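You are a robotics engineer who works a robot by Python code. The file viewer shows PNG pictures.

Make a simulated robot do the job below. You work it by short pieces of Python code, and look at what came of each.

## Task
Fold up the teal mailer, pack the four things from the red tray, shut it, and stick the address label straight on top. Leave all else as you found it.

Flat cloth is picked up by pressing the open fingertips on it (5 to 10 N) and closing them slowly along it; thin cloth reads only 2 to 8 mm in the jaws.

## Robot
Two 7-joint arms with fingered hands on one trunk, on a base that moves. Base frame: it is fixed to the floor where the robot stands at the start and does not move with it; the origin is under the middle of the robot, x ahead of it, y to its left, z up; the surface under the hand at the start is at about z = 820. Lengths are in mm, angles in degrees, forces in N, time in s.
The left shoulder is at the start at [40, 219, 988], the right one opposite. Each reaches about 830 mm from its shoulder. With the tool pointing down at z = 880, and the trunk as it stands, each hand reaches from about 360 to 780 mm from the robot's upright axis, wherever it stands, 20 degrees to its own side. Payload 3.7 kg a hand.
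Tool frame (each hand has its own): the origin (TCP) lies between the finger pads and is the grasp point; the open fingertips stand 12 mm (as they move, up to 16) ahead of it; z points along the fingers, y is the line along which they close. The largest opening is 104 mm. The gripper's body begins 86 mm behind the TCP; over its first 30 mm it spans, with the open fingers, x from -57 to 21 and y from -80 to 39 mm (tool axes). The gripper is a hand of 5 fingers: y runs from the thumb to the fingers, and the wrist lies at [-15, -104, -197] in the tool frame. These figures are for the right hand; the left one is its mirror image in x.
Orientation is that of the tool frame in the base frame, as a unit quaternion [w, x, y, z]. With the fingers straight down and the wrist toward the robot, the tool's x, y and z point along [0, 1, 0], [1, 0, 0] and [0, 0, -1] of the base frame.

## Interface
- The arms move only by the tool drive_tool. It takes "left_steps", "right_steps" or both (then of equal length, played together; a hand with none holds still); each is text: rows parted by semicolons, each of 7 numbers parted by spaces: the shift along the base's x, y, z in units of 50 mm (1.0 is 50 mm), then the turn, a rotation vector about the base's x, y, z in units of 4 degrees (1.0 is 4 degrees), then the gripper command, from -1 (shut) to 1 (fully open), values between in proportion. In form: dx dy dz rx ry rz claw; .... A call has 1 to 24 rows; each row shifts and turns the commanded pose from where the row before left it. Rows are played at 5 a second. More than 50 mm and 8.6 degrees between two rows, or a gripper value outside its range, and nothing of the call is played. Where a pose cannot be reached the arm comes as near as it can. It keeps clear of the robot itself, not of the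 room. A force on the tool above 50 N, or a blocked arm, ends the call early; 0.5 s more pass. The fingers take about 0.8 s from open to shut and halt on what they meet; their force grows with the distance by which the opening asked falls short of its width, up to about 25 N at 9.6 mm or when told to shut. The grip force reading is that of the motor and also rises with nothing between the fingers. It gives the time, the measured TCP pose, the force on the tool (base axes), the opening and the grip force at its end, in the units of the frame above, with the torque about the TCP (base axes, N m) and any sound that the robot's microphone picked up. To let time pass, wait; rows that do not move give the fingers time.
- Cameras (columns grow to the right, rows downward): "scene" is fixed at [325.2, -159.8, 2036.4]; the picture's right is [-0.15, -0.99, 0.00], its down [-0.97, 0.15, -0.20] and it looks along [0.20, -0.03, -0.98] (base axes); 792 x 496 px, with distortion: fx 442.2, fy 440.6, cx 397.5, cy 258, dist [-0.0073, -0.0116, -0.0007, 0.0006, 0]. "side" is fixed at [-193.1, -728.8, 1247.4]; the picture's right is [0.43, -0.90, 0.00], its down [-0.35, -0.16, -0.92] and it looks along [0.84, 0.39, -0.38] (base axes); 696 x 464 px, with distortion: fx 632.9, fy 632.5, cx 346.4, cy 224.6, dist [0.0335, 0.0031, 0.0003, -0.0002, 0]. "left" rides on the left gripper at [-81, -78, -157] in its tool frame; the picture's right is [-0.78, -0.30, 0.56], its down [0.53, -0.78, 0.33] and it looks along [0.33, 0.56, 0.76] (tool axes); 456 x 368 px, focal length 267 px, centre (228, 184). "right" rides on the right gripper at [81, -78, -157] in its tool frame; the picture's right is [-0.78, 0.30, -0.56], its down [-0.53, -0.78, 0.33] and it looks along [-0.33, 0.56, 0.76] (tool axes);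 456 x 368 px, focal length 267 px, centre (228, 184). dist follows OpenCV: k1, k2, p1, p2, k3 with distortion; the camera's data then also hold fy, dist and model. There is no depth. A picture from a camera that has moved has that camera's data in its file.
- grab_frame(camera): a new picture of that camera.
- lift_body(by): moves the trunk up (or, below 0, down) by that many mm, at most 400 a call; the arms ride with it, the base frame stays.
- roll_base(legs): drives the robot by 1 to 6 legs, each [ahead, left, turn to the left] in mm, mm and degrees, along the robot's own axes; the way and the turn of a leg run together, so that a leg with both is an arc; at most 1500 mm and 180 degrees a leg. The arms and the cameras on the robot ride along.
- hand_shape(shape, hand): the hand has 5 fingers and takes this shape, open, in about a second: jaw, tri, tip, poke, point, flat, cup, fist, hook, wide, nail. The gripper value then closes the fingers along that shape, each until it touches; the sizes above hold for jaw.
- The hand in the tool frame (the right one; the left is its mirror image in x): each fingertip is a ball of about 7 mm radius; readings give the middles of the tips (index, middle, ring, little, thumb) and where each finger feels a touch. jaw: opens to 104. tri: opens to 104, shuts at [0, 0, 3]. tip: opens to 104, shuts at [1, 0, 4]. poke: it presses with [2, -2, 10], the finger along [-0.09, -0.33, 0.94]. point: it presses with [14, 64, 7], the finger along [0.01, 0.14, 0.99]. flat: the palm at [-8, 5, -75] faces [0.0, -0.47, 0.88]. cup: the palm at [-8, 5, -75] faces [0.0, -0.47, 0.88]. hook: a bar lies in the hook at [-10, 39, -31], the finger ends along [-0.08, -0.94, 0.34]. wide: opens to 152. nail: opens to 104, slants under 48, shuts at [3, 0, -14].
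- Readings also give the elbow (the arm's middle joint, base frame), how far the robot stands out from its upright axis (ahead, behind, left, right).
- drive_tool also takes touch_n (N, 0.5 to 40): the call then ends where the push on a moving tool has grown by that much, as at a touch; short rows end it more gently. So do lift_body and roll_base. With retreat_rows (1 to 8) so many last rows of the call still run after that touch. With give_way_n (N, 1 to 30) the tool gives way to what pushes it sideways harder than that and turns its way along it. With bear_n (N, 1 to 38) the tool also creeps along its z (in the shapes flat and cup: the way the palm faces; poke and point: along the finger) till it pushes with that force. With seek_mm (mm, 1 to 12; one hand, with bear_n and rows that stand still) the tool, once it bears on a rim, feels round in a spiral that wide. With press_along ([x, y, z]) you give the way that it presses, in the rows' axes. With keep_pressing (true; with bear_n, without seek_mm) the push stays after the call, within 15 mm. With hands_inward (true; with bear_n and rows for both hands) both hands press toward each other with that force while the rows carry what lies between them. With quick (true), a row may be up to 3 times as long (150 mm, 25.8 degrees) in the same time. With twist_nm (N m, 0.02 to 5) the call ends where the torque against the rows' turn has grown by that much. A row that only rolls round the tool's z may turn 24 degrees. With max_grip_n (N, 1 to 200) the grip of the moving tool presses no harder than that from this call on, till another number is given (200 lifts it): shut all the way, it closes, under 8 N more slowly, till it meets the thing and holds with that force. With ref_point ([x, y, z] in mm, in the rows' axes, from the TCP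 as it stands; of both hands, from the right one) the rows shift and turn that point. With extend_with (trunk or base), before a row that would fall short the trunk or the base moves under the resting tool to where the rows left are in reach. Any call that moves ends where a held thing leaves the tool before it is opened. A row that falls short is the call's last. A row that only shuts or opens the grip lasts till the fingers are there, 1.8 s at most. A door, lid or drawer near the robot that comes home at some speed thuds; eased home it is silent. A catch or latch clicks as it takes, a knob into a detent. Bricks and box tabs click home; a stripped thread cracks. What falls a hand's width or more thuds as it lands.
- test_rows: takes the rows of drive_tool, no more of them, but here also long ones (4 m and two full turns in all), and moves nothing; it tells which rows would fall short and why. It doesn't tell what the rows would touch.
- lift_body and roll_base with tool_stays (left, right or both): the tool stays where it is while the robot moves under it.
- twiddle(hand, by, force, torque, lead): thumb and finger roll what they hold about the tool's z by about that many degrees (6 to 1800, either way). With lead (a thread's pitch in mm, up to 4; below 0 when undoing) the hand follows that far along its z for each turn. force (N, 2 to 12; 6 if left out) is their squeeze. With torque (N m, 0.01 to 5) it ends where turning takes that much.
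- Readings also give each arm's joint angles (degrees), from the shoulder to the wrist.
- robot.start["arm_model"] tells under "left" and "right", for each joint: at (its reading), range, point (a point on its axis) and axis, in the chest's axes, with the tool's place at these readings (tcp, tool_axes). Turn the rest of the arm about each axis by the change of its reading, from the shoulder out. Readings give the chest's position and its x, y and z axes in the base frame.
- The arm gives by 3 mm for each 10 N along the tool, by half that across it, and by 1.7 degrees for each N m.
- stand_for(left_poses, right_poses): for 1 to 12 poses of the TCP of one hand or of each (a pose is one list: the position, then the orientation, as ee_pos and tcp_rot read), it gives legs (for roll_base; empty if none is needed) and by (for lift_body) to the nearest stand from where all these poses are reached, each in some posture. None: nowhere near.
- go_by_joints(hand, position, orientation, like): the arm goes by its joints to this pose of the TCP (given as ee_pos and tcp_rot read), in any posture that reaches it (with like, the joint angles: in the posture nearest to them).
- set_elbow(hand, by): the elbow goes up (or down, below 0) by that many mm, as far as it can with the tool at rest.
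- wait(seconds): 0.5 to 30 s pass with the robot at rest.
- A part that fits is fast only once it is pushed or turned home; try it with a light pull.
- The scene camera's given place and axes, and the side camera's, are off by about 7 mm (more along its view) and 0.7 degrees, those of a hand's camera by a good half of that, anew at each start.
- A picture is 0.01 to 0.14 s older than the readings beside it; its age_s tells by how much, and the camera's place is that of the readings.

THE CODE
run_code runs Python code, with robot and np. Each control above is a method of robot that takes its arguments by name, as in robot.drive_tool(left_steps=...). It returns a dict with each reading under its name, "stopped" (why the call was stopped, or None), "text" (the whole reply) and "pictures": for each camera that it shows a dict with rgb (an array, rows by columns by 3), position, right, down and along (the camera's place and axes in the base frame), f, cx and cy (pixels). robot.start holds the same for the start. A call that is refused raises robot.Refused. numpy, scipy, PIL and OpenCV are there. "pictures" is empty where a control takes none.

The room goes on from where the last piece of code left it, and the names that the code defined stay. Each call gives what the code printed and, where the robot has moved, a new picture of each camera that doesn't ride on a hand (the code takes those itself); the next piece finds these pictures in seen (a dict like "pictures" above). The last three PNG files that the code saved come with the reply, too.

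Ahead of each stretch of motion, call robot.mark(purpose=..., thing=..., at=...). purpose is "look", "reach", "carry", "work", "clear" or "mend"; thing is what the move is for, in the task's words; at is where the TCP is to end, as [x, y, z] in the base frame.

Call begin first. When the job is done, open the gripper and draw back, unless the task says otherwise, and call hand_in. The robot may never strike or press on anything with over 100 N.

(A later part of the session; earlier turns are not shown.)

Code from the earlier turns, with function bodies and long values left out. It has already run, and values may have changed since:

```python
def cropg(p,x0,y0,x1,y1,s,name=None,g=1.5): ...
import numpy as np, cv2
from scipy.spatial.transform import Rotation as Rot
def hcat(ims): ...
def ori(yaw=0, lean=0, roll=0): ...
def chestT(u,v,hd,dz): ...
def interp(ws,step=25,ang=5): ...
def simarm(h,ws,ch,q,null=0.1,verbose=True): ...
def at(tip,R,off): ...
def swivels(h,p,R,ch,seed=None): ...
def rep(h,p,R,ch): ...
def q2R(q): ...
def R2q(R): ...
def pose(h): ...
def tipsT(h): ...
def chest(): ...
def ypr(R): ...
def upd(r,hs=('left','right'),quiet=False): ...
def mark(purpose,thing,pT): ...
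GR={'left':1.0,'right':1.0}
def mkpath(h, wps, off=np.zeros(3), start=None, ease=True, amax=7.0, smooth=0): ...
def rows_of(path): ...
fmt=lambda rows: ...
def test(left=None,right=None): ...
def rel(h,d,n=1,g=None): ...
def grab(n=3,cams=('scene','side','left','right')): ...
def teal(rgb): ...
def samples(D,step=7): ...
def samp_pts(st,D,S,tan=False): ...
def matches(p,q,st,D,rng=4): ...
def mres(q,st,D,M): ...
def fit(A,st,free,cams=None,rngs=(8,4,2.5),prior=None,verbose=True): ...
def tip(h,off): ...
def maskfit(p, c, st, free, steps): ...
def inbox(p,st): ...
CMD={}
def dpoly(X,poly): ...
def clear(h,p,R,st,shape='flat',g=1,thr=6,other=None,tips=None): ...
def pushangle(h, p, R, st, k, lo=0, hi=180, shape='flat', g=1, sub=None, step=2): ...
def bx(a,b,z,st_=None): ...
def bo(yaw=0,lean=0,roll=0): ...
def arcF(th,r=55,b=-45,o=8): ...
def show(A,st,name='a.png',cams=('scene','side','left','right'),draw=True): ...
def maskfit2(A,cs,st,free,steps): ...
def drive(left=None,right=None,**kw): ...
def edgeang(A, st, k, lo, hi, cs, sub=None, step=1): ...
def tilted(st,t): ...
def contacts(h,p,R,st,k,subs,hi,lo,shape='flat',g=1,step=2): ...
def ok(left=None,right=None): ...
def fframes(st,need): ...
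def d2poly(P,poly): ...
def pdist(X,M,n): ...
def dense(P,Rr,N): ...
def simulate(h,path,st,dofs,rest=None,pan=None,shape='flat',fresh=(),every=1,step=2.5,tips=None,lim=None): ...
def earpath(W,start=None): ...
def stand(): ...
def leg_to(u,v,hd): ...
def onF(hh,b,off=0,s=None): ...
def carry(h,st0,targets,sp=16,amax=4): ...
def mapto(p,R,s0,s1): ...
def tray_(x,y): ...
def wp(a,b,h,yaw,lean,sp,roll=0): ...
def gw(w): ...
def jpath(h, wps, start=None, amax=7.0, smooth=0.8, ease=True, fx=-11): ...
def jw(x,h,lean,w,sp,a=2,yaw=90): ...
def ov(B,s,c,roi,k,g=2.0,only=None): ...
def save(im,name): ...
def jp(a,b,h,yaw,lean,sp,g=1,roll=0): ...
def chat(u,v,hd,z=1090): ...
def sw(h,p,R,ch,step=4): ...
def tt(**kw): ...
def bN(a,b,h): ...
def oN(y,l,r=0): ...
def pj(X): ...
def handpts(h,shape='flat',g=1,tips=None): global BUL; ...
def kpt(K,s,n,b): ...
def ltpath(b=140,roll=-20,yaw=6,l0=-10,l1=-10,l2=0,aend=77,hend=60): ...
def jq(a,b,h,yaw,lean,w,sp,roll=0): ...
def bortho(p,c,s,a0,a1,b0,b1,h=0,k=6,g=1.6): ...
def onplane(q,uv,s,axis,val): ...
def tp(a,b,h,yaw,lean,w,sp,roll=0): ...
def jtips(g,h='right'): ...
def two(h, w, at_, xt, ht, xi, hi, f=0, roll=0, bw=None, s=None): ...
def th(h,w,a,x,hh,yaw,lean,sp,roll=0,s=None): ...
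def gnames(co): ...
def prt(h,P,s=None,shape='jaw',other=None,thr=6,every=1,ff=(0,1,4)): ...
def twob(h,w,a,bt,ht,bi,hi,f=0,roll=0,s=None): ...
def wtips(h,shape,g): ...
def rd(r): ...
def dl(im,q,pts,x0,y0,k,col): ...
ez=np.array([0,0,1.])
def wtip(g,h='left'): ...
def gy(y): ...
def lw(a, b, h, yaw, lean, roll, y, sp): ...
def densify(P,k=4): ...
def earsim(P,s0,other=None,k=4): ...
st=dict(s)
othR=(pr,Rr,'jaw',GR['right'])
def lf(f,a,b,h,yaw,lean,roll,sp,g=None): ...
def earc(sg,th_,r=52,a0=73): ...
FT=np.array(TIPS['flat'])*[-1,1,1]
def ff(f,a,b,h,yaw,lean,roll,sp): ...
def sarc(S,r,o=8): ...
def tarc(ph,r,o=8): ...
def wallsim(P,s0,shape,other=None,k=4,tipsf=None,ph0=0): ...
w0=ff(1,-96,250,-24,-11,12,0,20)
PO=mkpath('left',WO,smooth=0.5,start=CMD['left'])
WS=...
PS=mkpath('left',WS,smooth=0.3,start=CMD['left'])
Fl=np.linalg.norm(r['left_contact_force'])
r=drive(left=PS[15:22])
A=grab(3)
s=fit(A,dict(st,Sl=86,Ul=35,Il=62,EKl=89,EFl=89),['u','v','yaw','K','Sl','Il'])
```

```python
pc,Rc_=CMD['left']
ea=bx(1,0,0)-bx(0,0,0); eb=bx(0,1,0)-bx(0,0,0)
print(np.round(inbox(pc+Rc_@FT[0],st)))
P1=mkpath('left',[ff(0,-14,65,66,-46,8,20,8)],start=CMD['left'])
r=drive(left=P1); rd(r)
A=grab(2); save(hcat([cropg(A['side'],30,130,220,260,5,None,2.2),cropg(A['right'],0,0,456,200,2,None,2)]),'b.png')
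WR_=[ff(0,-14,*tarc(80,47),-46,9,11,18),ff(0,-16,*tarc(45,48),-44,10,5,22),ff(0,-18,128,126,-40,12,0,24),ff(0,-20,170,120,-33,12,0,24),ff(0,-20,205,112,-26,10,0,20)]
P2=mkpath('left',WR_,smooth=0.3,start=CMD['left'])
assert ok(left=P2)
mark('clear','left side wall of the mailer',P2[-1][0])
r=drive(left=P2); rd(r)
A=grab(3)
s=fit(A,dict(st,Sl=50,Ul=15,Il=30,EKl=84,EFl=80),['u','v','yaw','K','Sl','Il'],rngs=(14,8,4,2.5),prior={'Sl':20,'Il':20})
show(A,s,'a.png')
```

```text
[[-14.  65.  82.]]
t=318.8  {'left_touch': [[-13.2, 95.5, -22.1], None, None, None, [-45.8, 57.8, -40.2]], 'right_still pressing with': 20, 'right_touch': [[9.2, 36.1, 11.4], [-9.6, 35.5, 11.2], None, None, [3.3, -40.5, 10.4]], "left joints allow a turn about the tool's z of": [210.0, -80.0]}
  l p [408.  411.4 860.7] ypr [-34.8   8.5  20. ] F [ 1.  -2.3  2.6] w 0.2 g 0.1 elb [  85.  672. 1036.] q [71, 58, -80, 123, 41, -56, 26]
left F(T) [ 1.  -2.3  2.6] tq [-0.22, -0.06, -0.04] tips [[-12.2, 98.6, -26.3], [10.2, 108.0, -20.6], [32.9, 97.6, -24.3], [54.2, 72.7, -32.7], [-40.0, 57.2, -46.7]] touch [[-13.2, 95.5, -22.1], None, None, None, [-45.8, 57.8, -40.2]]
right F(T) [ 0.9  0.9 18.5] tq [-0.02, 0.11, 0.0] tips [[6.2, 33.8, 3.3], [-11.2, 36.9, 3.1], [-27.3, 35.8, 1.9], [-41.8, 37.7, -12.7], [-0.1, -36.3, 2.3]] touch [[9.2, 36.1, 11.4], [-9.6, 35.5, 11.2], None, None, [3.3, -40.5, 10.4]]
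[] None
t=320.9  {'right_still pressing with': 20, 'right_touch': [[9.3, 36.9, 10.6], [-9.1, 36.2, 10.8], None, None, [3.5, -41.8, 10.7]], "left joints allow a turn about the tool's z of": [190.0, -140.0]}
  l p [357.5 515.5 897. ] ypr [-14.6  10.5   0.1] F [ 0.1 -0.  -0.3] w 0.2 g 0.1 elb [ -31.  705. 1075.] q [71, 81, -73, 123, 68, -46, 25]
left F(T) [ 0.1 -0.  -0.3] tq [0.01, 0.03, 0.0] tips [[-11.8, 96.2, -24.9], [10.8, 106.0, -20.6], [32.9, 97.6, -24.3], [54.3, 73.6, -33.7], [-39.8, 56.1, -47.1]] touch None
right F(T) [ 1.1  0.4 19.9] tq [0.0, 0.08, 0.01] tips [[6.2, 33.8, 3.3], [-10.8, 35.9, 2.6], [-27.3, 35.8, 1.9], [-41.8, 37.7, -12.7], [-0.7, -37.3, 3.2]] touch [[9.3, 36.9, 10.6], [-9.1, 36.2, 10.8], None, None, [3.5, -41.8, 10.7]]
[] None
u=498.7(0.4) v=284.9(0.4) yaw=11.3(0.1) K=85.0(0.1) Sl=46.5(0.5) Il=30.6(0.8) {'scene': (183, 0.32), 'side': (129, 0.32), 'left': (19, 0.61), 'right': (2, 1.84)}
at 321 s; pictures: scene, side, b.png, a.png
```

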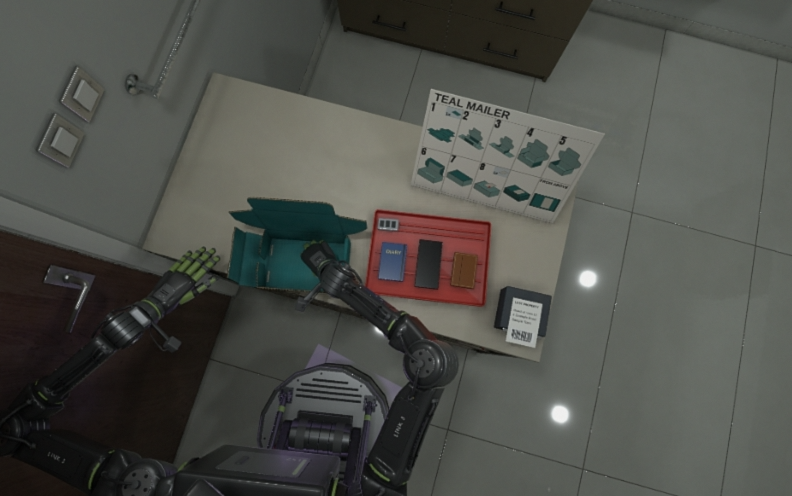

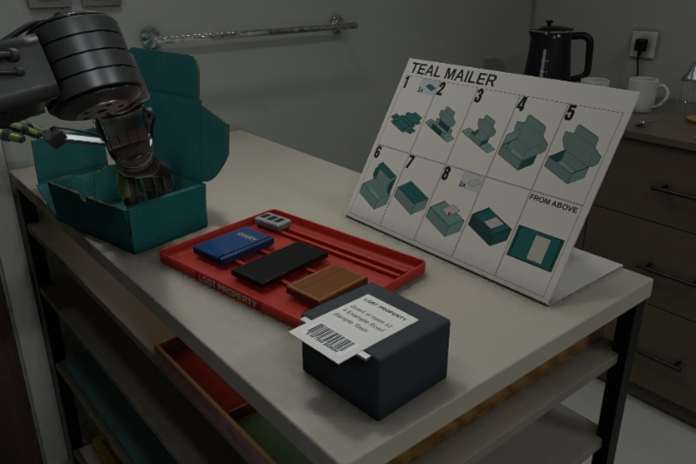

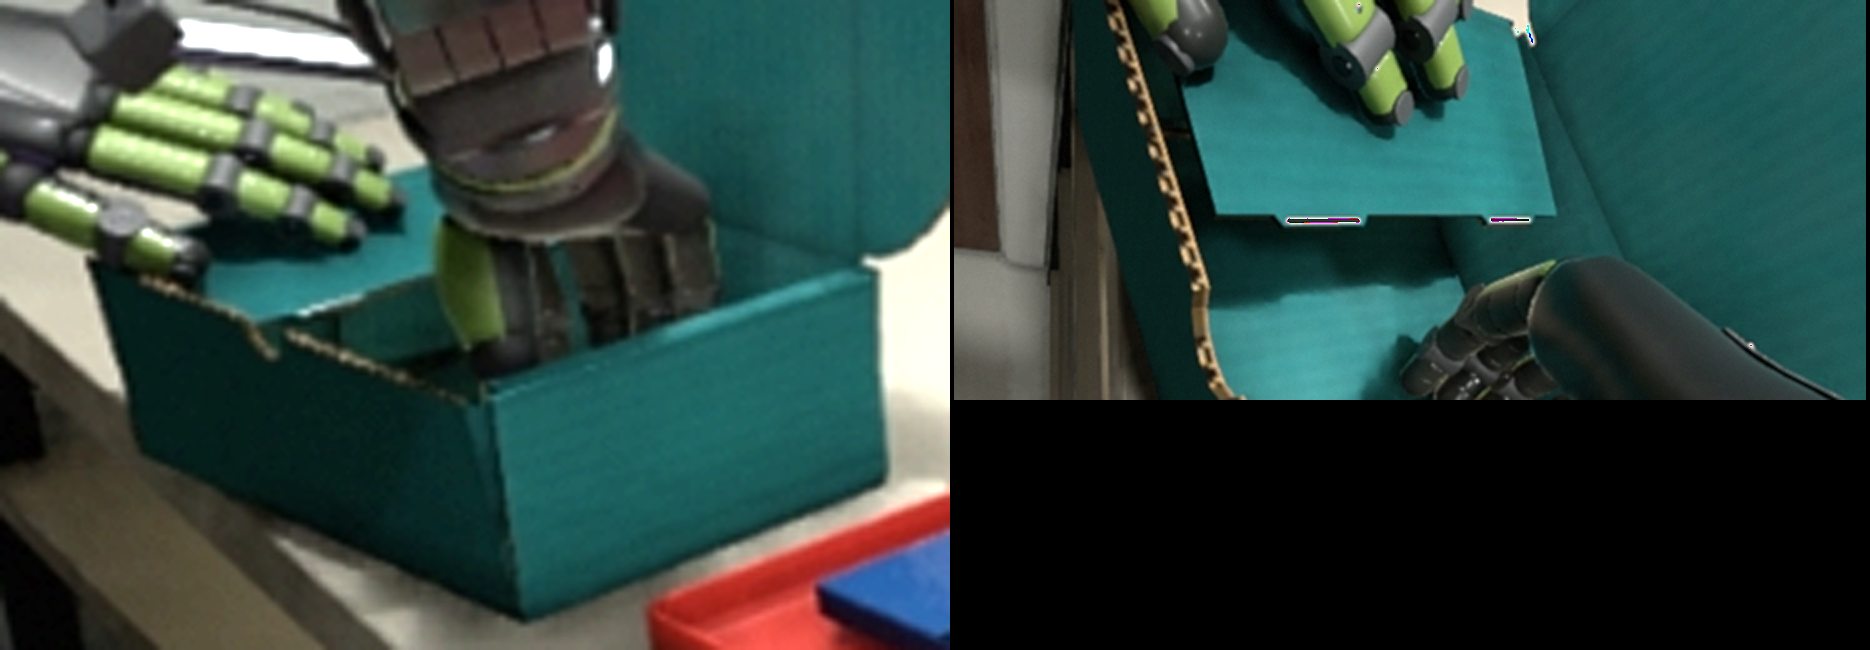

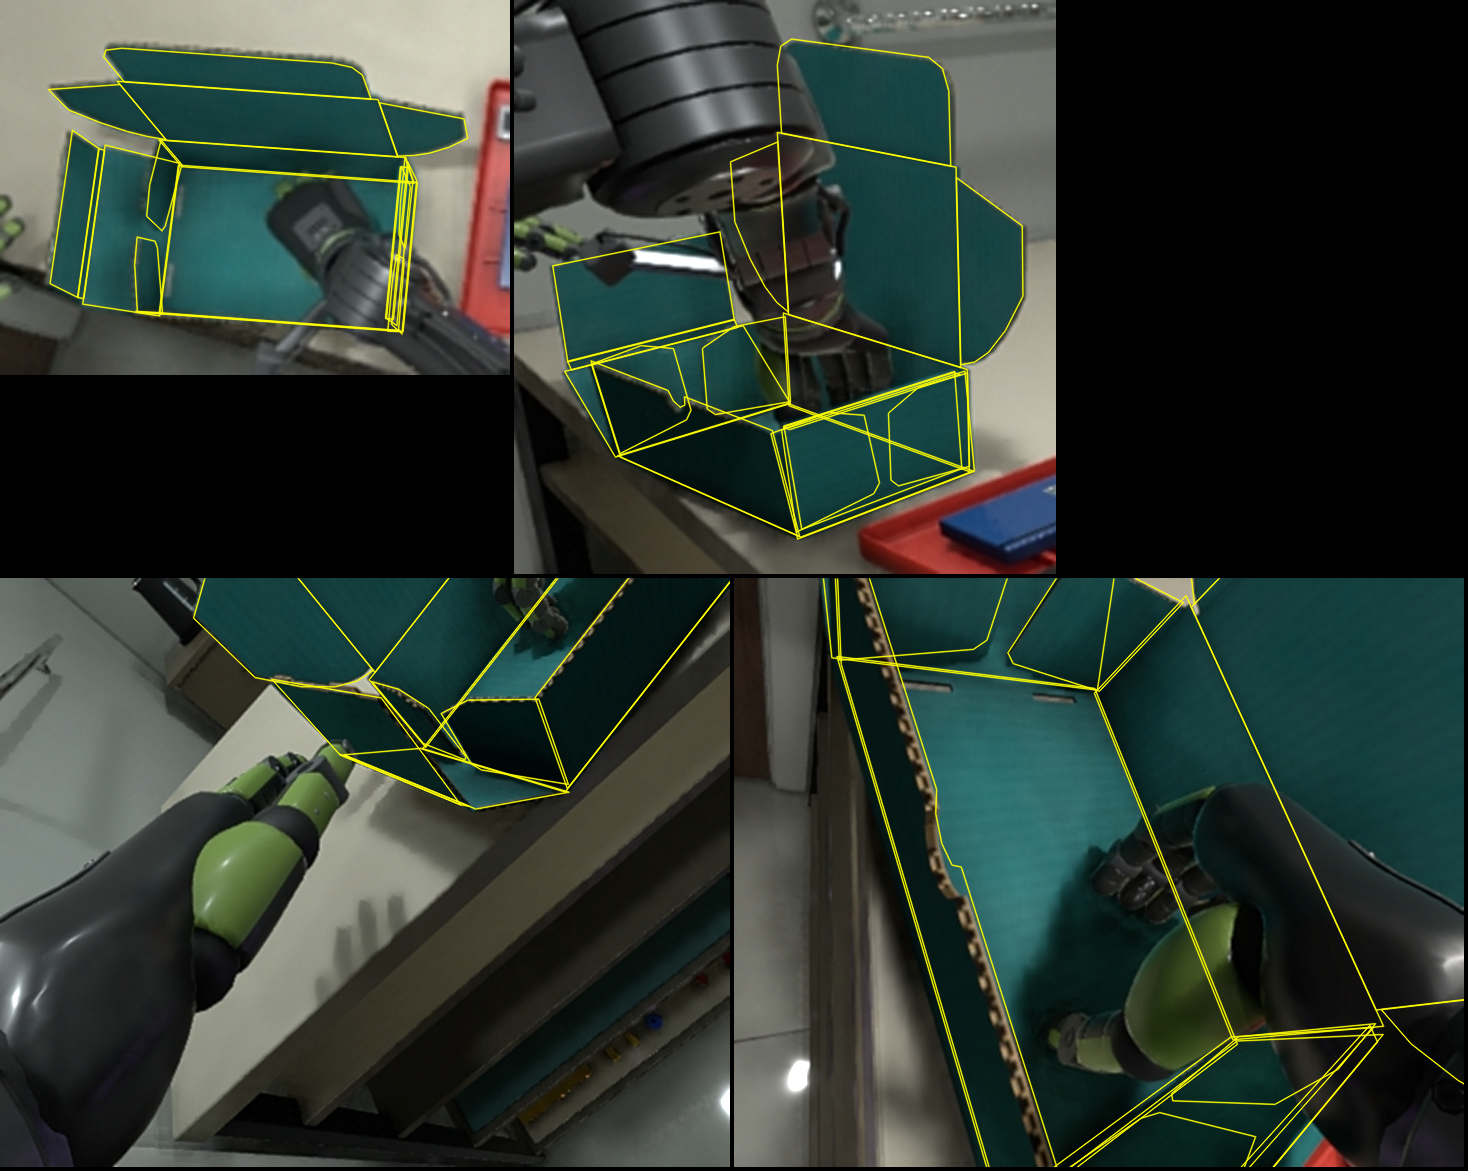

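```python
st.update(u=s['u'],v=s['v'],yaw=s['yaw'],K=s['K'],Sl=46.5,Ul=15,Il=30.6,EKl=84,EFl=78)
KL=[(98,-52,186,102,186,66,-4,24),(98,-52,152,110,162,64,-3,16),(98,-52,118,114,140,63,-2,14),(100,-52,90,112,124,62,0,12),(100,-50,74,99,123.5,62,0,12),(98,-47,71,82,123.5,61,0,12),(96,-45,78,65,123.5,61,0,11),(92,-44,88,52,123.5,61,0,9),(92,-44,93,48,123.5,61,0,7)]
WJ=[(*twob('left',w,a,bt,ht,bi,hi,roll=ro),sp,gw(w)) for (w,a,bt,ht,bi,hi,ro,sp) in KL]
pc,Rc_=CMD['left']
PJ=mkpath('left',[(bx(-60,235,100),bo(-12,-6,-2),34,0.8)]+WJ,smooth=0.4,start=CMD['left'])
pr,Rr=pose('right'); othR=(pr,Rr,'jaw',GR['right'])
print(len(PJ))
s_=wallsim(PJ,dict(st,EKl=90,EFl=90),'jaw',othR,ph0=46)
prt('left',PJ[-14:],dict(st,Sl=90,Ul=62,Il=118,EKl=90,EFl=90),thr=3)
print(tt(left=PJ[:25]))
```

```text
21
0 [-15.  10.  -0.] S 46.5 ph 46 Il idx0 d47 [-45, 223, 82] {}
1 [-12.   7.  -1.] S 46.5 ph 46 Il idx0 d47 [-38, 222, 84] {}
2 [-8.  2. -1.] S 46.5 ph 46 Il idx0 d45 [-27, 221, 87] {}
3 [-3. -3. -2.] S 46.5 ph 46 Il idx0 d43 [-16, 219, 90] {}
4 [ 1. -8. -2.] S 46.5 ph 46 Il idx0 d39 [-3, 214, 88] {}
5 [  6. -12.  -3.] S 46.5 ph 46 Il idx0 d29 [12, 205, 80] {}
6 [ 11. -17.  -4.] S 46.5 ph 46 Il idx0 d19 [27, 195, 73] {}
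7 [ 15. -22.  -4.] S 46.5 ph 46 Il thumb1 d8 [-47, 184, 117] {}
8 [ 19. -25.  -4.] S 52.5 ph 46 Il thumb0 d2 [-52, 166, 107] {}
9 [ 23. -28.  -3.] S 61.5 ph 46 Il thumb0 d0 [-52, 148, 110] {}
10 [ 27. -30.  -2.] S 70.5 ph 46 Il thumb0 d1 [-52, 131, 112] {}
11 [ 31. -31.  -2.] S 78.5 ph 46 Il thumb0 d0 [-52, 115, 114] {}
12 [ 35. -30.  -1.] S 86.5 ph 46 Il thumb0 d1 [-52, 100, 113] {}
13 [ 40. -28.   0.] S 90.5 ph 51 Il thumb0 d0 [-52, 87, 110] {'EKl': 'idx0:6'}
14 [ 45. -23.   0.] S 90.5 ph 67 Il thumb0 d0 [-51, 78, 103] {'EKl': 'idx0:6'}
15 [ 47. -18.   0.] S 90.5 ph 84 Il thumb0 d1 [-49, 73, 93] {'EKl': 'idx0:6'}
16 [ 48. -11.  -0.] S 90.5 ph 102 Il thumb0 d1 [-47, 72, 81] {'EKl': 'idx1:5'}
17 [45. -5. -0.] S 90.5 ph 120 Il thumb0 d0 [-46, 76, 70] {'EKl': 'idx1:5'}
18 [41.  1. -0.] S 90.5 ph 140 Il thumb0 d0 [-45, 82, 60] {'EKl': 'idx1:4', 'other': 'cam-wrist:33'}
19 [37.  7. -0.] S 90.5 ph 160 Il thumb0 d0 [-44, 89, 51] {'EKl': 'idx1:4', 'other': 'cam-cam:25'}
20 [35.  9. -0.] S 90.5 ph 169 Il thumb0 d0 [-44, 93, 48] {'EKl': 'idx1:3', 'other': 'cam-cam:14'}
[ 15. -22.  -4.] i[ 38 184  66] m[ 36 201  64] t[-53 184 103] {}
[ 19. -25.  -4.] i[ 36 172  65] m[ 33 188  63] t[-52 166 107] {}
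[ 23. -28.  -3.] i[ 34 159  64] m[ 29 176  62] t[-52 148 110] {}
[ 27. -30.  -2.] i[ 31 149  63] m[ 26 165  62] t[-52 131 112] {}
[ 31. -31.  -2.] i[ 29 139  63] m[ 22 154  62] t[-52 115 114] {}
[ 35. -30.  -1.] i[ 28 130  62] m[ 21 145  61] t[-52 100 113] {}
[ 40. -28.   0.] i[ 28 124  62] m[ 20 139  61] t[-52  87 110] {}
[ 45. -23.   0.] i[ 29 124  62] m[ 19 138  61] t[-51  78 103] {'Sl': 'idx0:3'}
[ 47. -18.   0.] i[ 31 124  62] m[ 20 137  61] t[-49  73  93] {'Sl': 'idx0:3'}
[ 48. -11.  -0.] i[ 34 124  61] m[ 24 137  60] t[-47  72  81] {'Sl': 'idx1:2', 'Ul': 'idx1:3'}
[45. -5. -0.] i[ 38 124  61] m[ 29 138  60] t[-46  76  70] {'Sl': 'idx1:2', 'Ul': 'idx1:2'}
[41.  1. -0.] i[ 40 124  61] m[ 32 138  60] t[-45  82  60] {'Sl': 'idx1:1', 'Ul': 'idx1:1'}
[37.  7. -0.] i[ 41 124  61] m[ 34 139  60] t[-44  89  51] {'Sl': 'idx1:1', 'Ul': 'idx1:1'}
[35.  9. -0.] i[ 42 123  61] m[ 35 139  60] t[-44  93  48] {'Sl': 'idx1:0', 'Ul': 'idx1:1'}
every row is in reach
at 321 s; pictures: scene, side
```

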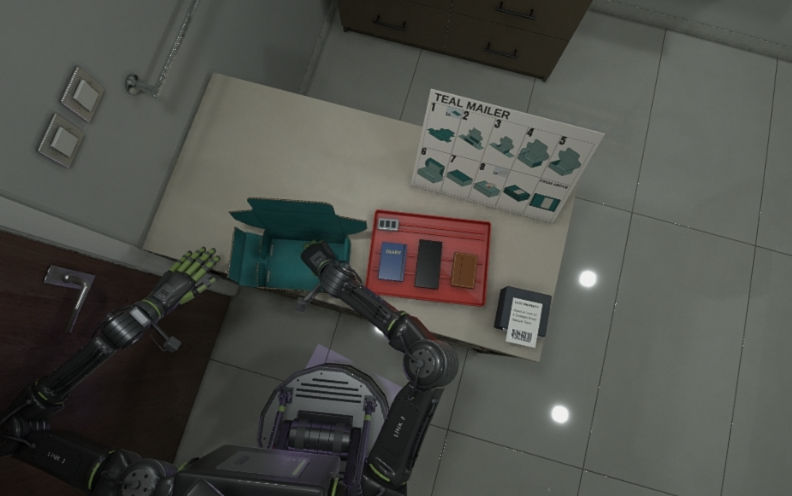

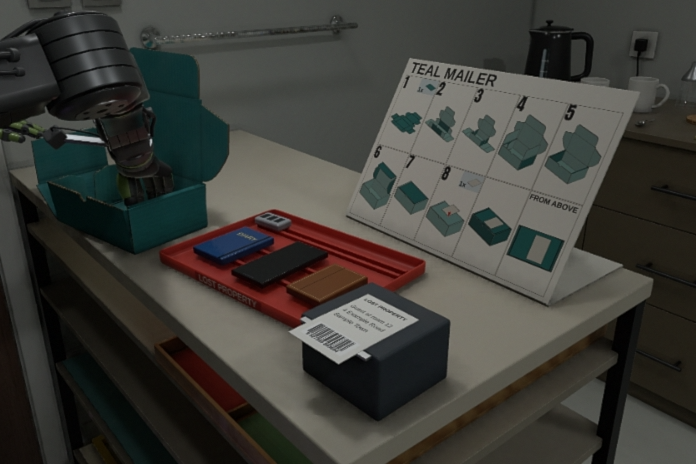

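```python
s9=dict(st,Sl=90,Ul=62,Il=118,EKl=90,EFl=90)
def gap(pL,RL,gL_,pR,RR,gR_,shL='jaw',shR='jaw'):
    P1,r1,N1=handpts('left',shL,gL_); P2,r2,N2=handpts('right',shR,gR_)
    d=np.linalg.norm((pL+P1@RL.T)[:,None]-(pR+P2@RR.T)[None],axis=2)-r1[:,None]-r2[None]; i,j=np.unravel_index(d.argmin(),d.shape); return '%s-%s:%.0f'%(N1[i],N2[j],d[i,j])
P_,R_,N_=handpts('right','jaw',0); print([(N_[i],np.round(P_[i]).tolist(),R_[i]) for i in range(len(N_)) if N_[i] in('cam','boom','wrist')])
poses=[twob('left',92,-44,88,52,123.5,61),twob('left',91,-44,92,48,125,80),twob('left',90,-42,96,47,112,94,f=1,roll=3),twob('left',90,-36,104.5,45,110.5,90,f=1,roll=6),twob('left',90,-36,104.5,30,110.5,75,f=1,roll=6)]
for nm,(pR,RR) in {'now':(pr,Rr),'yaw70':(bx(-4,-38,12),bo(70,0,0)),'yaw80':(bx(0,-42,12),bo(80,0,0)),'roll15':(bx(-4,-38,14),bo(45,0,15))}.items():
    print(nm,[gap(p,R,gw(90),pR,RR,GR['right']) for p,R in poses],clear('right',pR,RR,s9,'jaw',GR['right'],12))
```

```text
[('wrist', [-15.0, -104.0, -197.0], np.float64(52.0)), ('wrist', [-15.0, -80.0, -175.0], np.float64(42.0)), ('cam', [84.0, -84.0, -166.0], np.float64(26.0)), ('boom', [50.0, -88.0, -172.0], np.float64(12.0))]
now ['cam-cam:26', 'cam-cam:-19', 'cam-cam:-5', 'cam-cam:7', 'cam-cam:13'] {'base': 'mid0:2', 'table': 'mid0:4'}
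yaw70 ['cam-palm:46', 'cam-cam:14', 'cam-cam:44', 'cam-cam:58', 'cam-cam:61'] {'base': 'mid0:2', 'table': 'mid0:4'}
yaw80 ['cam-palm:56', 'cam-cam:33', 'cam-cam:70', 'idx0-mid4:83', 'idx1-mid4:78'] {'base': 'mid0:2', 'table': 'mid0:4'}
roll15 ['cam-cam:18', 'cam-cam:-8', 'cam-cam:46', 'cam-cam:58', 'cam-cam:63'] {'base': 'ring0:0', 'K': 'lit4:10', 'table': 'ring0:2'}
at 321 s; pictures: none, as the robot has not moved
```

```python
r=robot.hand_shape(shape='jaw',hand='left'); upd(r); GR['left']=1.0
PJ=mkpath('left',[(bx(-60,235,100),bo(-12,-6,-2),34,0.8),WJ[0]],smooth=0.4,start=CMD['left'])
n=len(PJ)-1
pr,Rr=pose('right'); pr0=pr-ez*9
tgt=(bx(0,-38,21),bo(78,0,0))
PR=[(pr0,Rr,GR['right'])]
rv=Rot.from_matrix(tgt[1]@Rr.T).as_rotvec()
for i in range(1,n+1):
    fz=min(1,i/2); fr=max(0,(i-2)/(n-2))
    PR.append((np.r_[pr0[:2]+(tgt[0][:2]-pr0[:2])*fr,pr0[2]+(tgt[0][2]-pr0[2])*fz],Rot.from_rotvec(rv*fr).as_matrix()@Rr,GR['right']))
print(n,tt(left=PJ,right=PR))
assert ok(left=PJ,right=PR)
mark('reach','left inner side wall of the mailer',PJ[-1][0])
r=drive(left=PJ,right=PR); print(np.round([inbox(t,st)[0] for t in tipsT('right')],1))
pr,Rr=pose('right')
r=drive(right=[(pr,Rr,GR['right'])]*6,bear_n=20,keep_pressing=True); rd(r)
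A=grab(3)
s=fit(A,st,['u','v','yaw','K','Sl','Il'])
show(A,s,'a.png')
print(np.round([inbox(t,s)[0] for t in tipsT('right')],1)); print(np.round([inbox(t,s)[0] for t in tipsT('left')],1))
```

```text
t=321.9  {'right_still pressing with': 20, 'right_touch': [[8.9, 36.1, 11.3], [-8.9, 35.2, 10.6], None, None, [2.5, -41.0, 10.7]]}
  l p [357.8 515.3 896.9] ypr [-14.8  10.4   0.2] F [-0.2  0.6  0.1] w 96.0 g 0.1 elb [ -31.  703. 1073.] q [71, 80, -73, 123, 68, -46, 25]
  r p [501.9 250.6 834.6] ypr [56.1  0.1  0.3] F [ 1.3  0.8 18.8] w 56.6 g 0.4 elb [ 340.  -92. 1144.] q [102, 21, -120, 85, 91, -30, 22]
8 every row is in reach
t=324.6  {"left joints allow a turn about the tool's z of": [100.0, -100.0], "right joints allow a turn about the tool's z of": [30.0, -40.0]}
  l p [458.  468.9 909.1] ypr [ 15.  -21.2  -3.7] F [-0.3  0.3  0.3] w 81.7 g 0.1 elb [ 167.  622. 1081.] q [85, 42, -76, 84, 76, -87, 48]
  r p [504.8 245.2 838.7] ypr [89.4 -0.7  0.4] F [-0.7  0.4 -0.2] w 56.3 g 0.1 elb [ 342.  -89. 1088.] q [89, 22, -100, 69, 117, -51, -43]
[[ -0.6  -5.   12.1]
 [ 16.   -8.7  13.6]
 [ 32.2 -10.7  14.2]
 [ 46.9 -11.7  28.6]
 [ -8.4 -75.7  14.2]]
t=326.0  {'left_mean force': [-0.12, 0.29, 0.0], 'right_mean force': [-1.5, -1.25, 12.83], 'right_still pressing with': 20, 'right_touch': [[9.8, 35.7, 13.0], [-8.3, 34.0, 11.8], None, None, [3.6, -41.2, 10.5]], "right joints allow a turn about the tool's z of": [20.0, -40.0]}
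  r p [505.9 245.6 834.9] ypr [89.3  0.2 -0.1] F [-1.9 -2.6 21.5] w 55.2 g 0.1 elb [ 346.  -90. 1083.] q [88, 22, -99, 68, 117, -50, -44]
left F(T) [-1.1  0.7  0.4] tq [-0.01, 0.0, 0.01] tips [[-6.1, 48.9, 3.7], [10.9, 49.0, 3.5], [26.6, 48.9, 0.3], [42.9, 50.4, -14.8], [0.1, -48.3, 2.2]] touch None
right F(T) [-1.9 -2.6 21.5] tq [0.14, 0.02, 0.06] tips [[5.7, 34.3, 4.2], [-11.5, 34.7, 4.1], [-27.3, 35.8, 1.9], [-41.8, 37.7, -12.7], [-0.3, -36.7, 2.2]] touch [[9.8, 35.7, 13.0], [-8.3, 34.0, 11.8], None, None, [3.6, -41.2, 10.5]]
[] None
u=498.2(0.3) v=283.5(0.3) yaw=11.2(0.1) K=84.7(0.1) Sl=49.7(0.5) Il=23.9(0.9) {'scene': (208, 0.41), 'side': (118, 0.52), 'left': (70, 0.73), 'right': (28, 0.99)}
[[  1.6  -4.    8.8]
 [ 18.5  -7.1   9. ]
 [ 34.2  -9.3  11.2]
 [ 48.8 -10.5  25.8]
 [ -7.2 -74.7  10.5]]
[[ 40.5 187.3  66.7]
 [ 39.2 204.2  65.8]
 [ 38.8 220.1  67.9]
 [ 44.1 237.7  80.4]
 [-50.  187.6 102.6]]
at 326 s; pictures: scene, side, a.png
```

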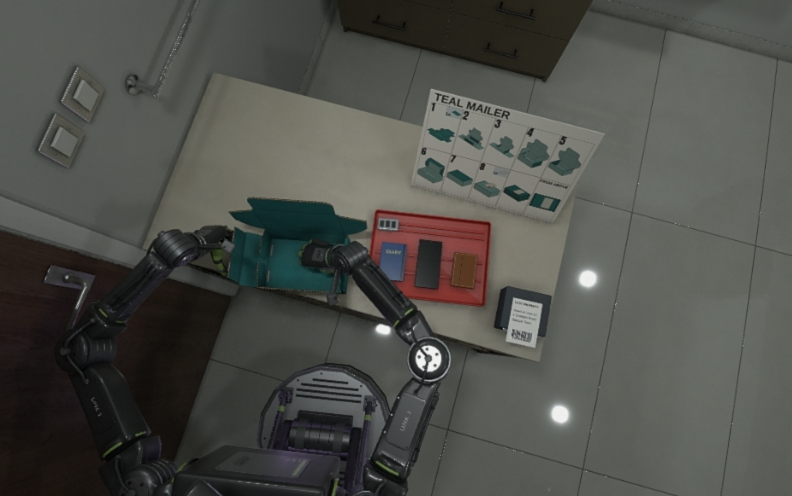

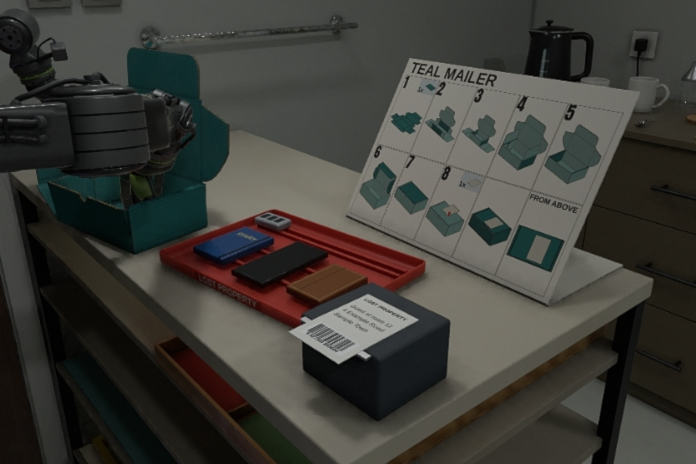

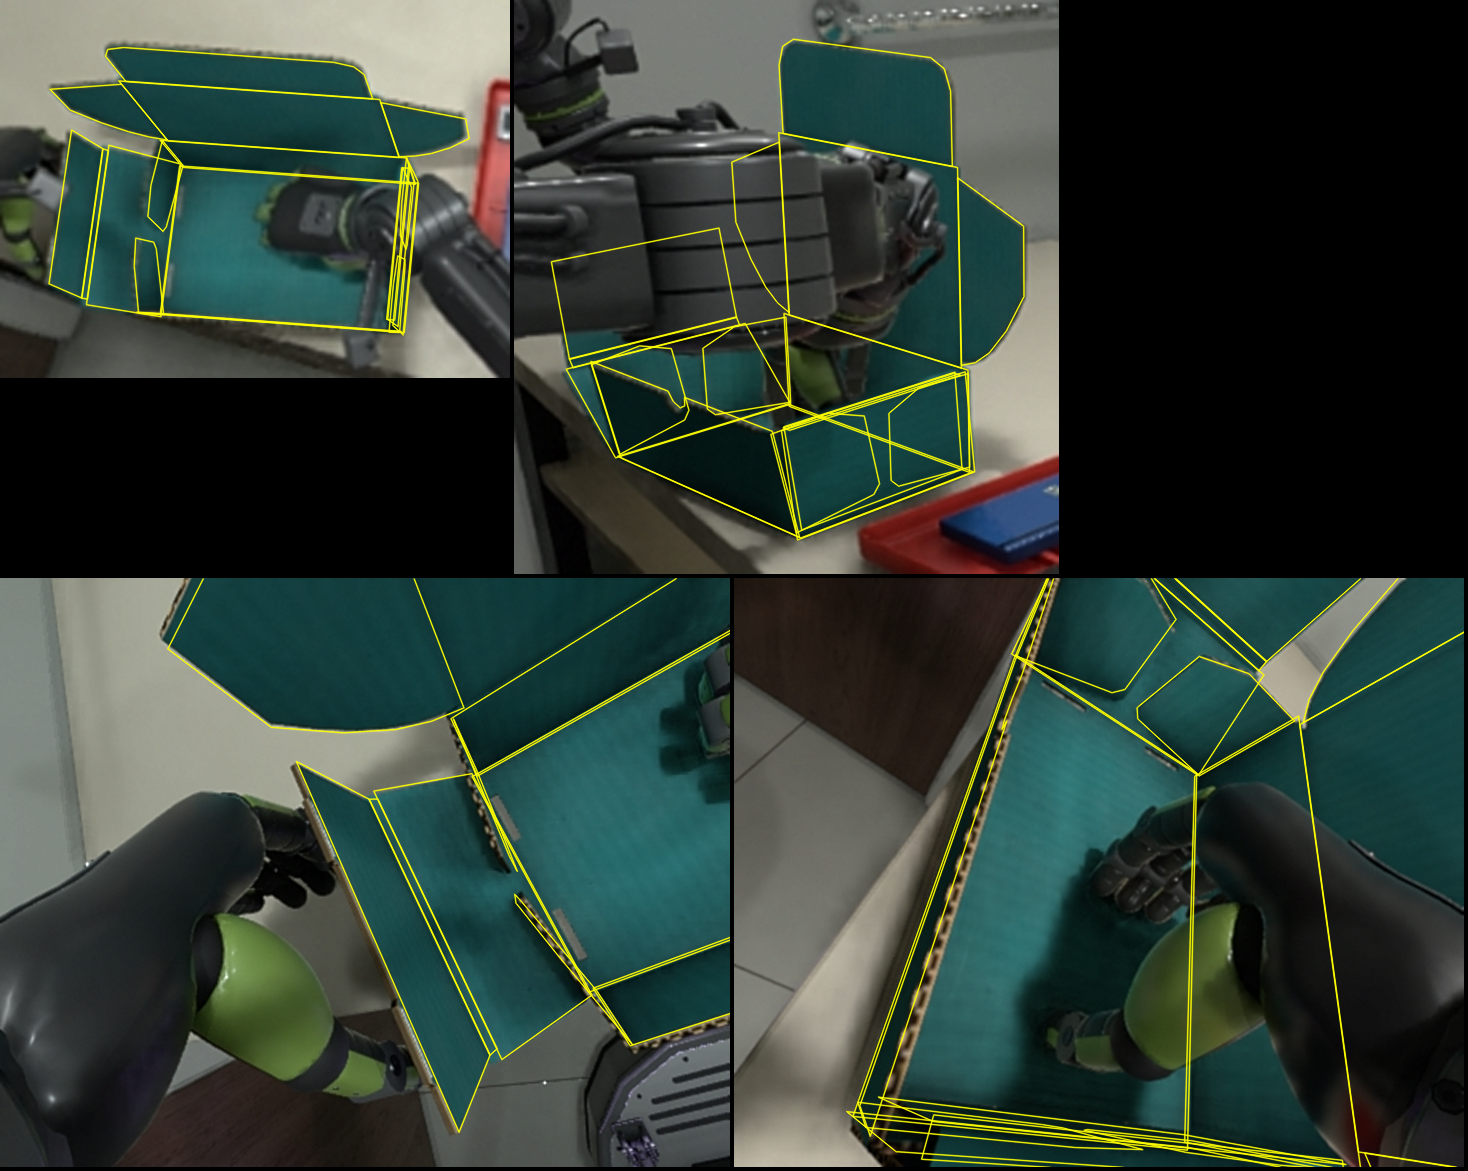

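```python
st.update(u=498.5,v=284.3,yaw=11.2,Sl=48,Il=27)
pr,Rr=pose('right'); othR=(pr,Rr,'jaw',GR['right'])
KL=[(98,-50,152,110,162,64,-3,16),(98,-50,118,114,140,63,-2,14),(100,-50,90,112,124,62,0,12),(100,-49,74,99,123,62,0,12),(98,-47,71,82,123,61,0,12),(96,-45,78,65,123,61,0,10),(92,-43,88,52,123,61,0,9)]
WJ=[(*twob('left',w,a,bt,ht,bi,hi,roll=ro),sp,gw(w)) for (w,a,bt,ht,bi,hi,ro,sp) in KL]
PJ=mkpath('left',WJ,smooth=0.4,start=CMD['left'])
s_=wallsim(PJ,dict(st,EKl=90,EFl=90),'jaw',othR,ph0=42)
assert ok(left=PJ)
k=len(PJ)-5
mark('work','left inner side wall of the mailer',PJ[-1][0])
r=drive(left=PJ[:k+1]); rd(r)
A=grab(3)
s=fit(A,dict(st,Sl=89,Ul=35,Il=62,EKl=89,EFl=89),['u','v','yaw','K','Sl','Il'])
show(A,s,'a.png')
print(np.round([inbox(t,s)[0] for t in tipsT('left')],1))
```

```text
0 [ 15. -21.  -4.] S 48 ph 42 Il thumb2 d10 [-38, 187, 130] {}
1 [ 17. -23.  -4.] S 48 ph 42 Il thumb1 d1 [-44, 178, 118] {}
2 [ 20. -26.  -3.] S 57 ph 42 Il thumb0 d1 [-50, 159, 108] {}
3 [ 24. -29.  -3.] S 66 ph 42 Il thumb0 d0 [-50, 142, 111] {}
4 [ 29. -30.  -2.] S 75 ph 42 Il thumb0 d1 [-50, 125, 113] {}
5 [ 33. -30.  -1.] S 83 ph 42 Il thumb0 d1 [-50, 110, 113] {}
6 [ 37. -30.  -0.] S 90 ph 42 Il thumb0 d1 [-50, 95, 112] {'EKl': 'idx0:9'}
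7 [ 41. -26.   0.] S 90 ph 59 Il thumb0 d1 [-50, 84, 107] {'EKl': 'idx0:6'}
8 [ 46. -22.   0.] S 90 ph 74 Il thumb0 d0 [-49, 75, 99] {'EKl': 'idx0:5'}
9 [ 47. -15.   0.] S 90 ph 92 Il thumb0 d1 [-48, 72, 88] {'EKl': 'idx0:5'}
10 [46. -8. -0.] S 90 ph 109 Il thumb0 d0 [-47, 73, 76] {'EKl': 'idx1:4'}
11 [43. -2. -0.] S 90 ph 128 Il thumb0 d1 [-45, 78, 66] {'EKl': 'idx1:4'}
12 [39.  3. -0.] S 90 ph 148 Sl idx1 d0 [40, 122, 72] {'EKl': 'idx1:3'}
13 [37.  6.  0.] S 90 ph 157 Il thumb0 d0 [-43, 88, 52] {'EKl': 'idx1:3'}
t=328.3  {'left_touch': [None, None, None, None, [-0.1, -49.8, 9.3]], 'right_still pressing with': 20, 'right_touch': [[10.6, 38.9, 11.4], [-8.0, 34.9, 11.4], None, None, [3.1, -41.0, 11.3]], "left joints allow a turn about the tool's z of": [150.0, -70.0]}
  l p [470.3 380.5 900.3] ypr [ 47.3 -15.2  -0.2] F [-0.5  0.8  2. ] w 83.2 g 0.0 elb [ 220.  559. 1090.] q [88, 27, -83, 86, 66, -98, 94]
left F(T) [-0.5  0.8  2. ] tq [-0.02, 0.1, -0.06] tips [[-6.1, 48.9, 3.7], [10.9, 49.0, 3.5], [26.5, 50.0, -0.4], [42.9, 50.4, -14.8], [1.7, -50.6, 3.1]] touch [None, None, None, None, [-0.1, -49.8, 9.3]]
right F(T) [-2.7 -3.  20.1] tq [0.17, -0.05, -0.03] tips [[5.7, 36.9, 4.3], [-11.6, 36.1, 3.8], [-27.3, 35.8, 1.9], [-41.8, 37.7, -12.7], [-0.3, -36.7, 2.2]] touch [[10.6, 38.9, 11.4], [-8.0, 34.9, 11.4], None, None, [3.1, -41.0, 11.3]]
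[] None
u=498.6(0.3) v=284.9(0.4) yaw=11.4(0.1) K=84.9(0.1) Sl=88.9(0.3) Il=66.3(5.3) {'scene': (195, 0.26), 'side': (115, 0.44), 'left': (61, 0.4), 'right': (5, 1.1)}
[[ 32.1 121.5  61.9]
 [ 22.2 135.3  62. ]
 [ 14.7 149.1  65.5]
 [  8.4 164.9  79.2]
 [-50.1  71.6  88.6]]
at 328 s; pictures: scene, side, a.png
```

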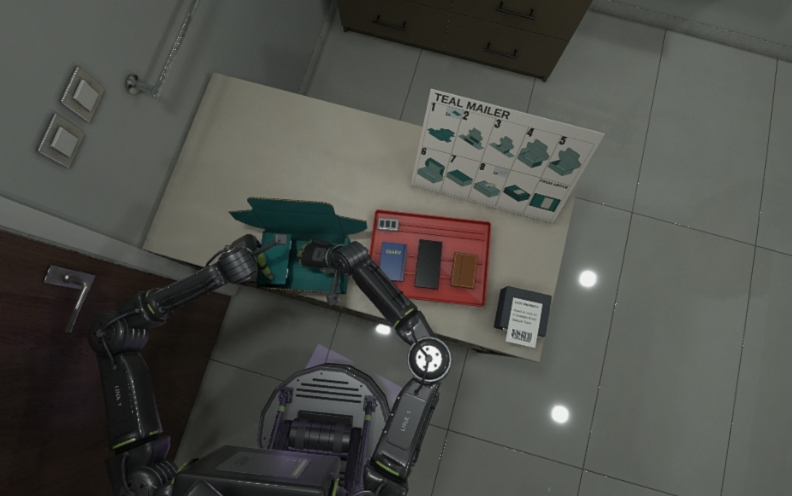

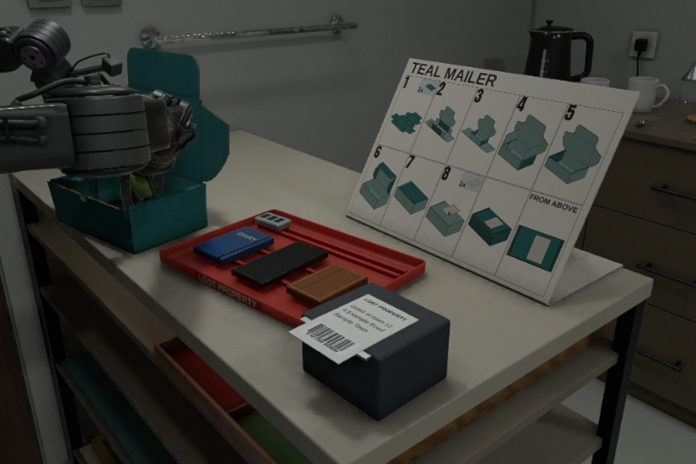

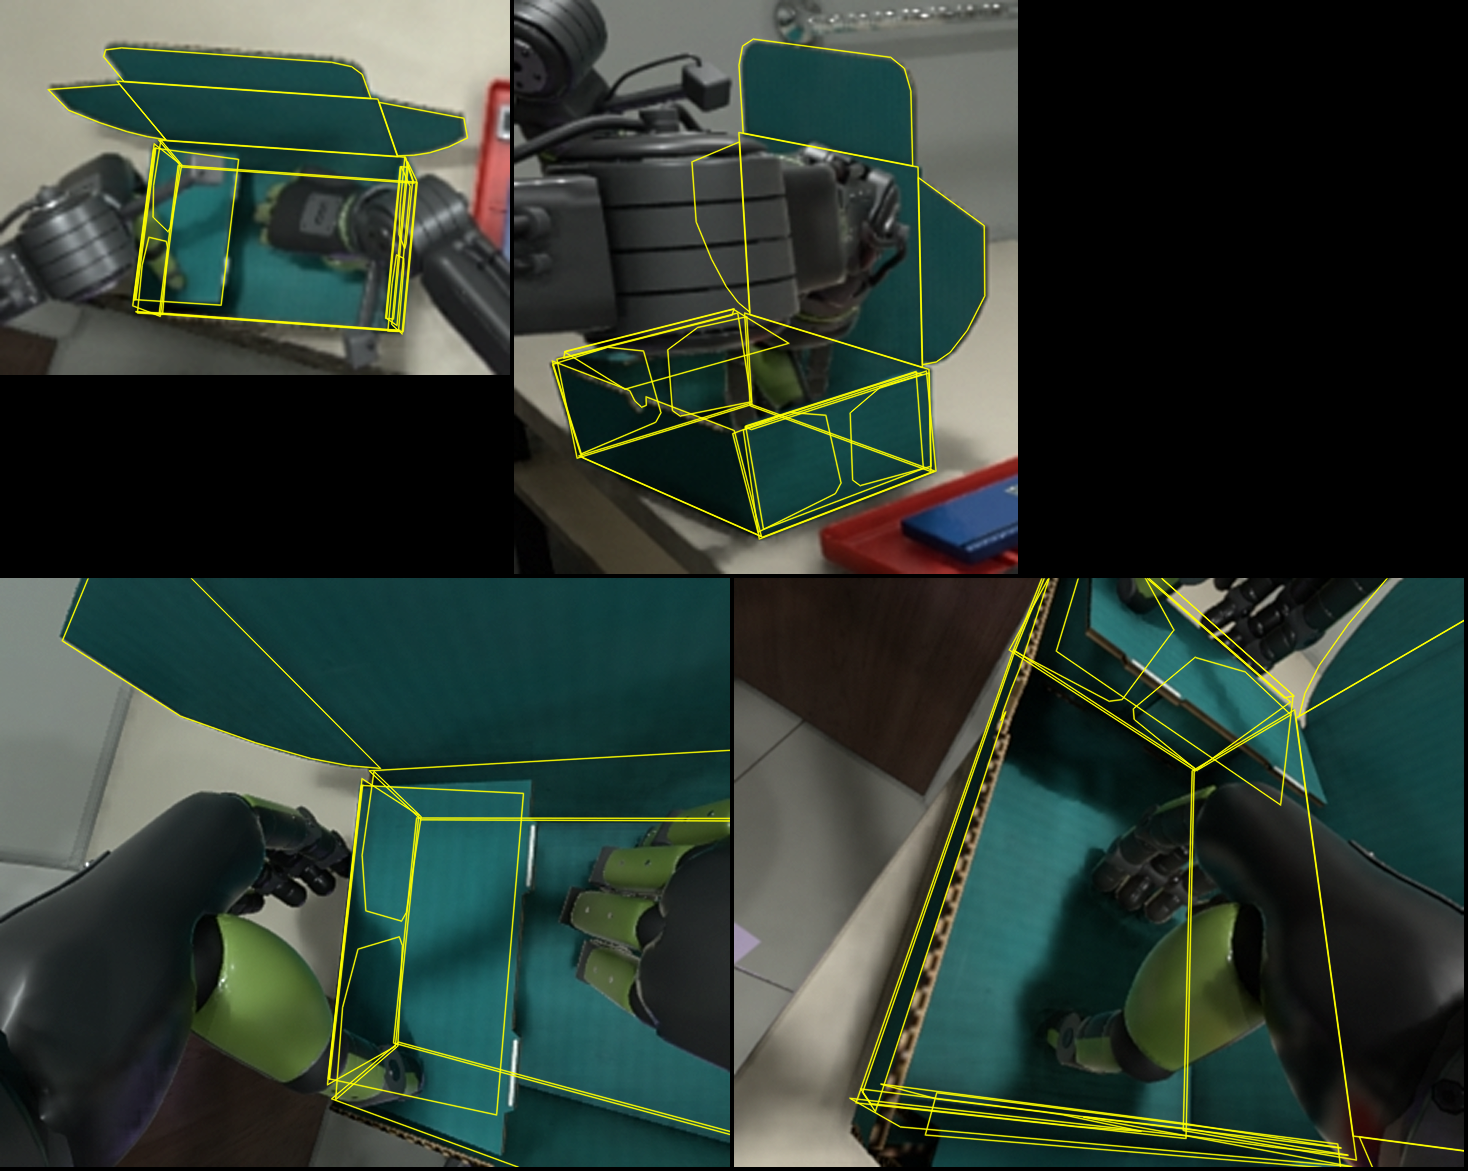

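```python
r=drive(left=PJ[k:]); rd(r)
A=grab(3)
s=fit(A,dict(st,Sl=89,Ul=58,Il=95,EKl=89,EFl=89),['u','v','yaw','K','Sl'])
show(A,s,'a.png')
print(np.round([inbox(t,s)[0] for t in tipsT('left')],1))
def touches(h,s):
    p,R=pose(h); T_=r.get(h+'_touch') or []
    return [None if t is None else np.round(inbox(p+R@np.array(t),s)[0],1).tolist() for t in T_]
print(touches('left',s))
```

```text
t=329.6  {'left_touch': [[-10.3, 37.8, 0.8], None, None, None, [2.2, -34.8, 9.1]], 'right_still pressing with': 20, 'right_touch': [[10.0, 39.3, 12.4], [-7.5, 34.4, 11.9], None, None, [4.2, -41.0, 10.8]], "left joints allow a turn about the tool's z of": [200.0, -110.0]}
  l p [476.5 388.  883.1] ypr [37.7  6.  -0.2] F [ 0.8 -1.2  1.6] w 62.9 g 3.3 elb [ 213.  571. 1083.] q [87, 30, -92, 101, 44, -94, 99]
left F(T) [ 0.8 -1.2  1.6] tq [-0.06, 0.06, 0.12] tips [[-4.3, 39.3, 3.8], [10.9, 41.9, 3.9], [27.0, 46.3, -1.1], [42.8, 46.6, -14.2], [-4.5, -34.5, 3.8]] touch [[-10.3, 37.8, 0.8], None, None, None, [2.2, -34.8, 9.1]]
right F(T) [-3.2 -1.2 18.7] tq [0.26, -0.13, 0.04] tips [[5.7, 36.9, 4.3], [-11.1, 35.4, 4.4], [-27.3, 35.8, 1.9], [-41.8, 37.7, -12.7], [-0.7, -37.1, 2.2]] touch [[10.0, 39.3, 12.4], [-7.5, 34.4, 11.9], None, None, [4.2, -41.0, 10.8]]
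[] None
u=499.5(0.3) v=285.1(0.4) yaw=11.1(0.1) K=85.3(0.1) Sl=88.5(0.3) {'scene': (178, 0.25), 'side': (113, 0.42), 'left': (39, 0.3), 'right': (9, 2.6)}
[[ 34.5 119.2  61.5]
 [ 30.1 134.   61.6]
 [ 26.3 150.1  67. ]
 [ 18.3 163.8  80. ]
 [-31.   86.2  53.7]]
[[35.6, 113.0, 64.3], None, None, None, [-33.7, 92.2, 48.4]]
at 330 s; pictures: scene, side, a.png
```

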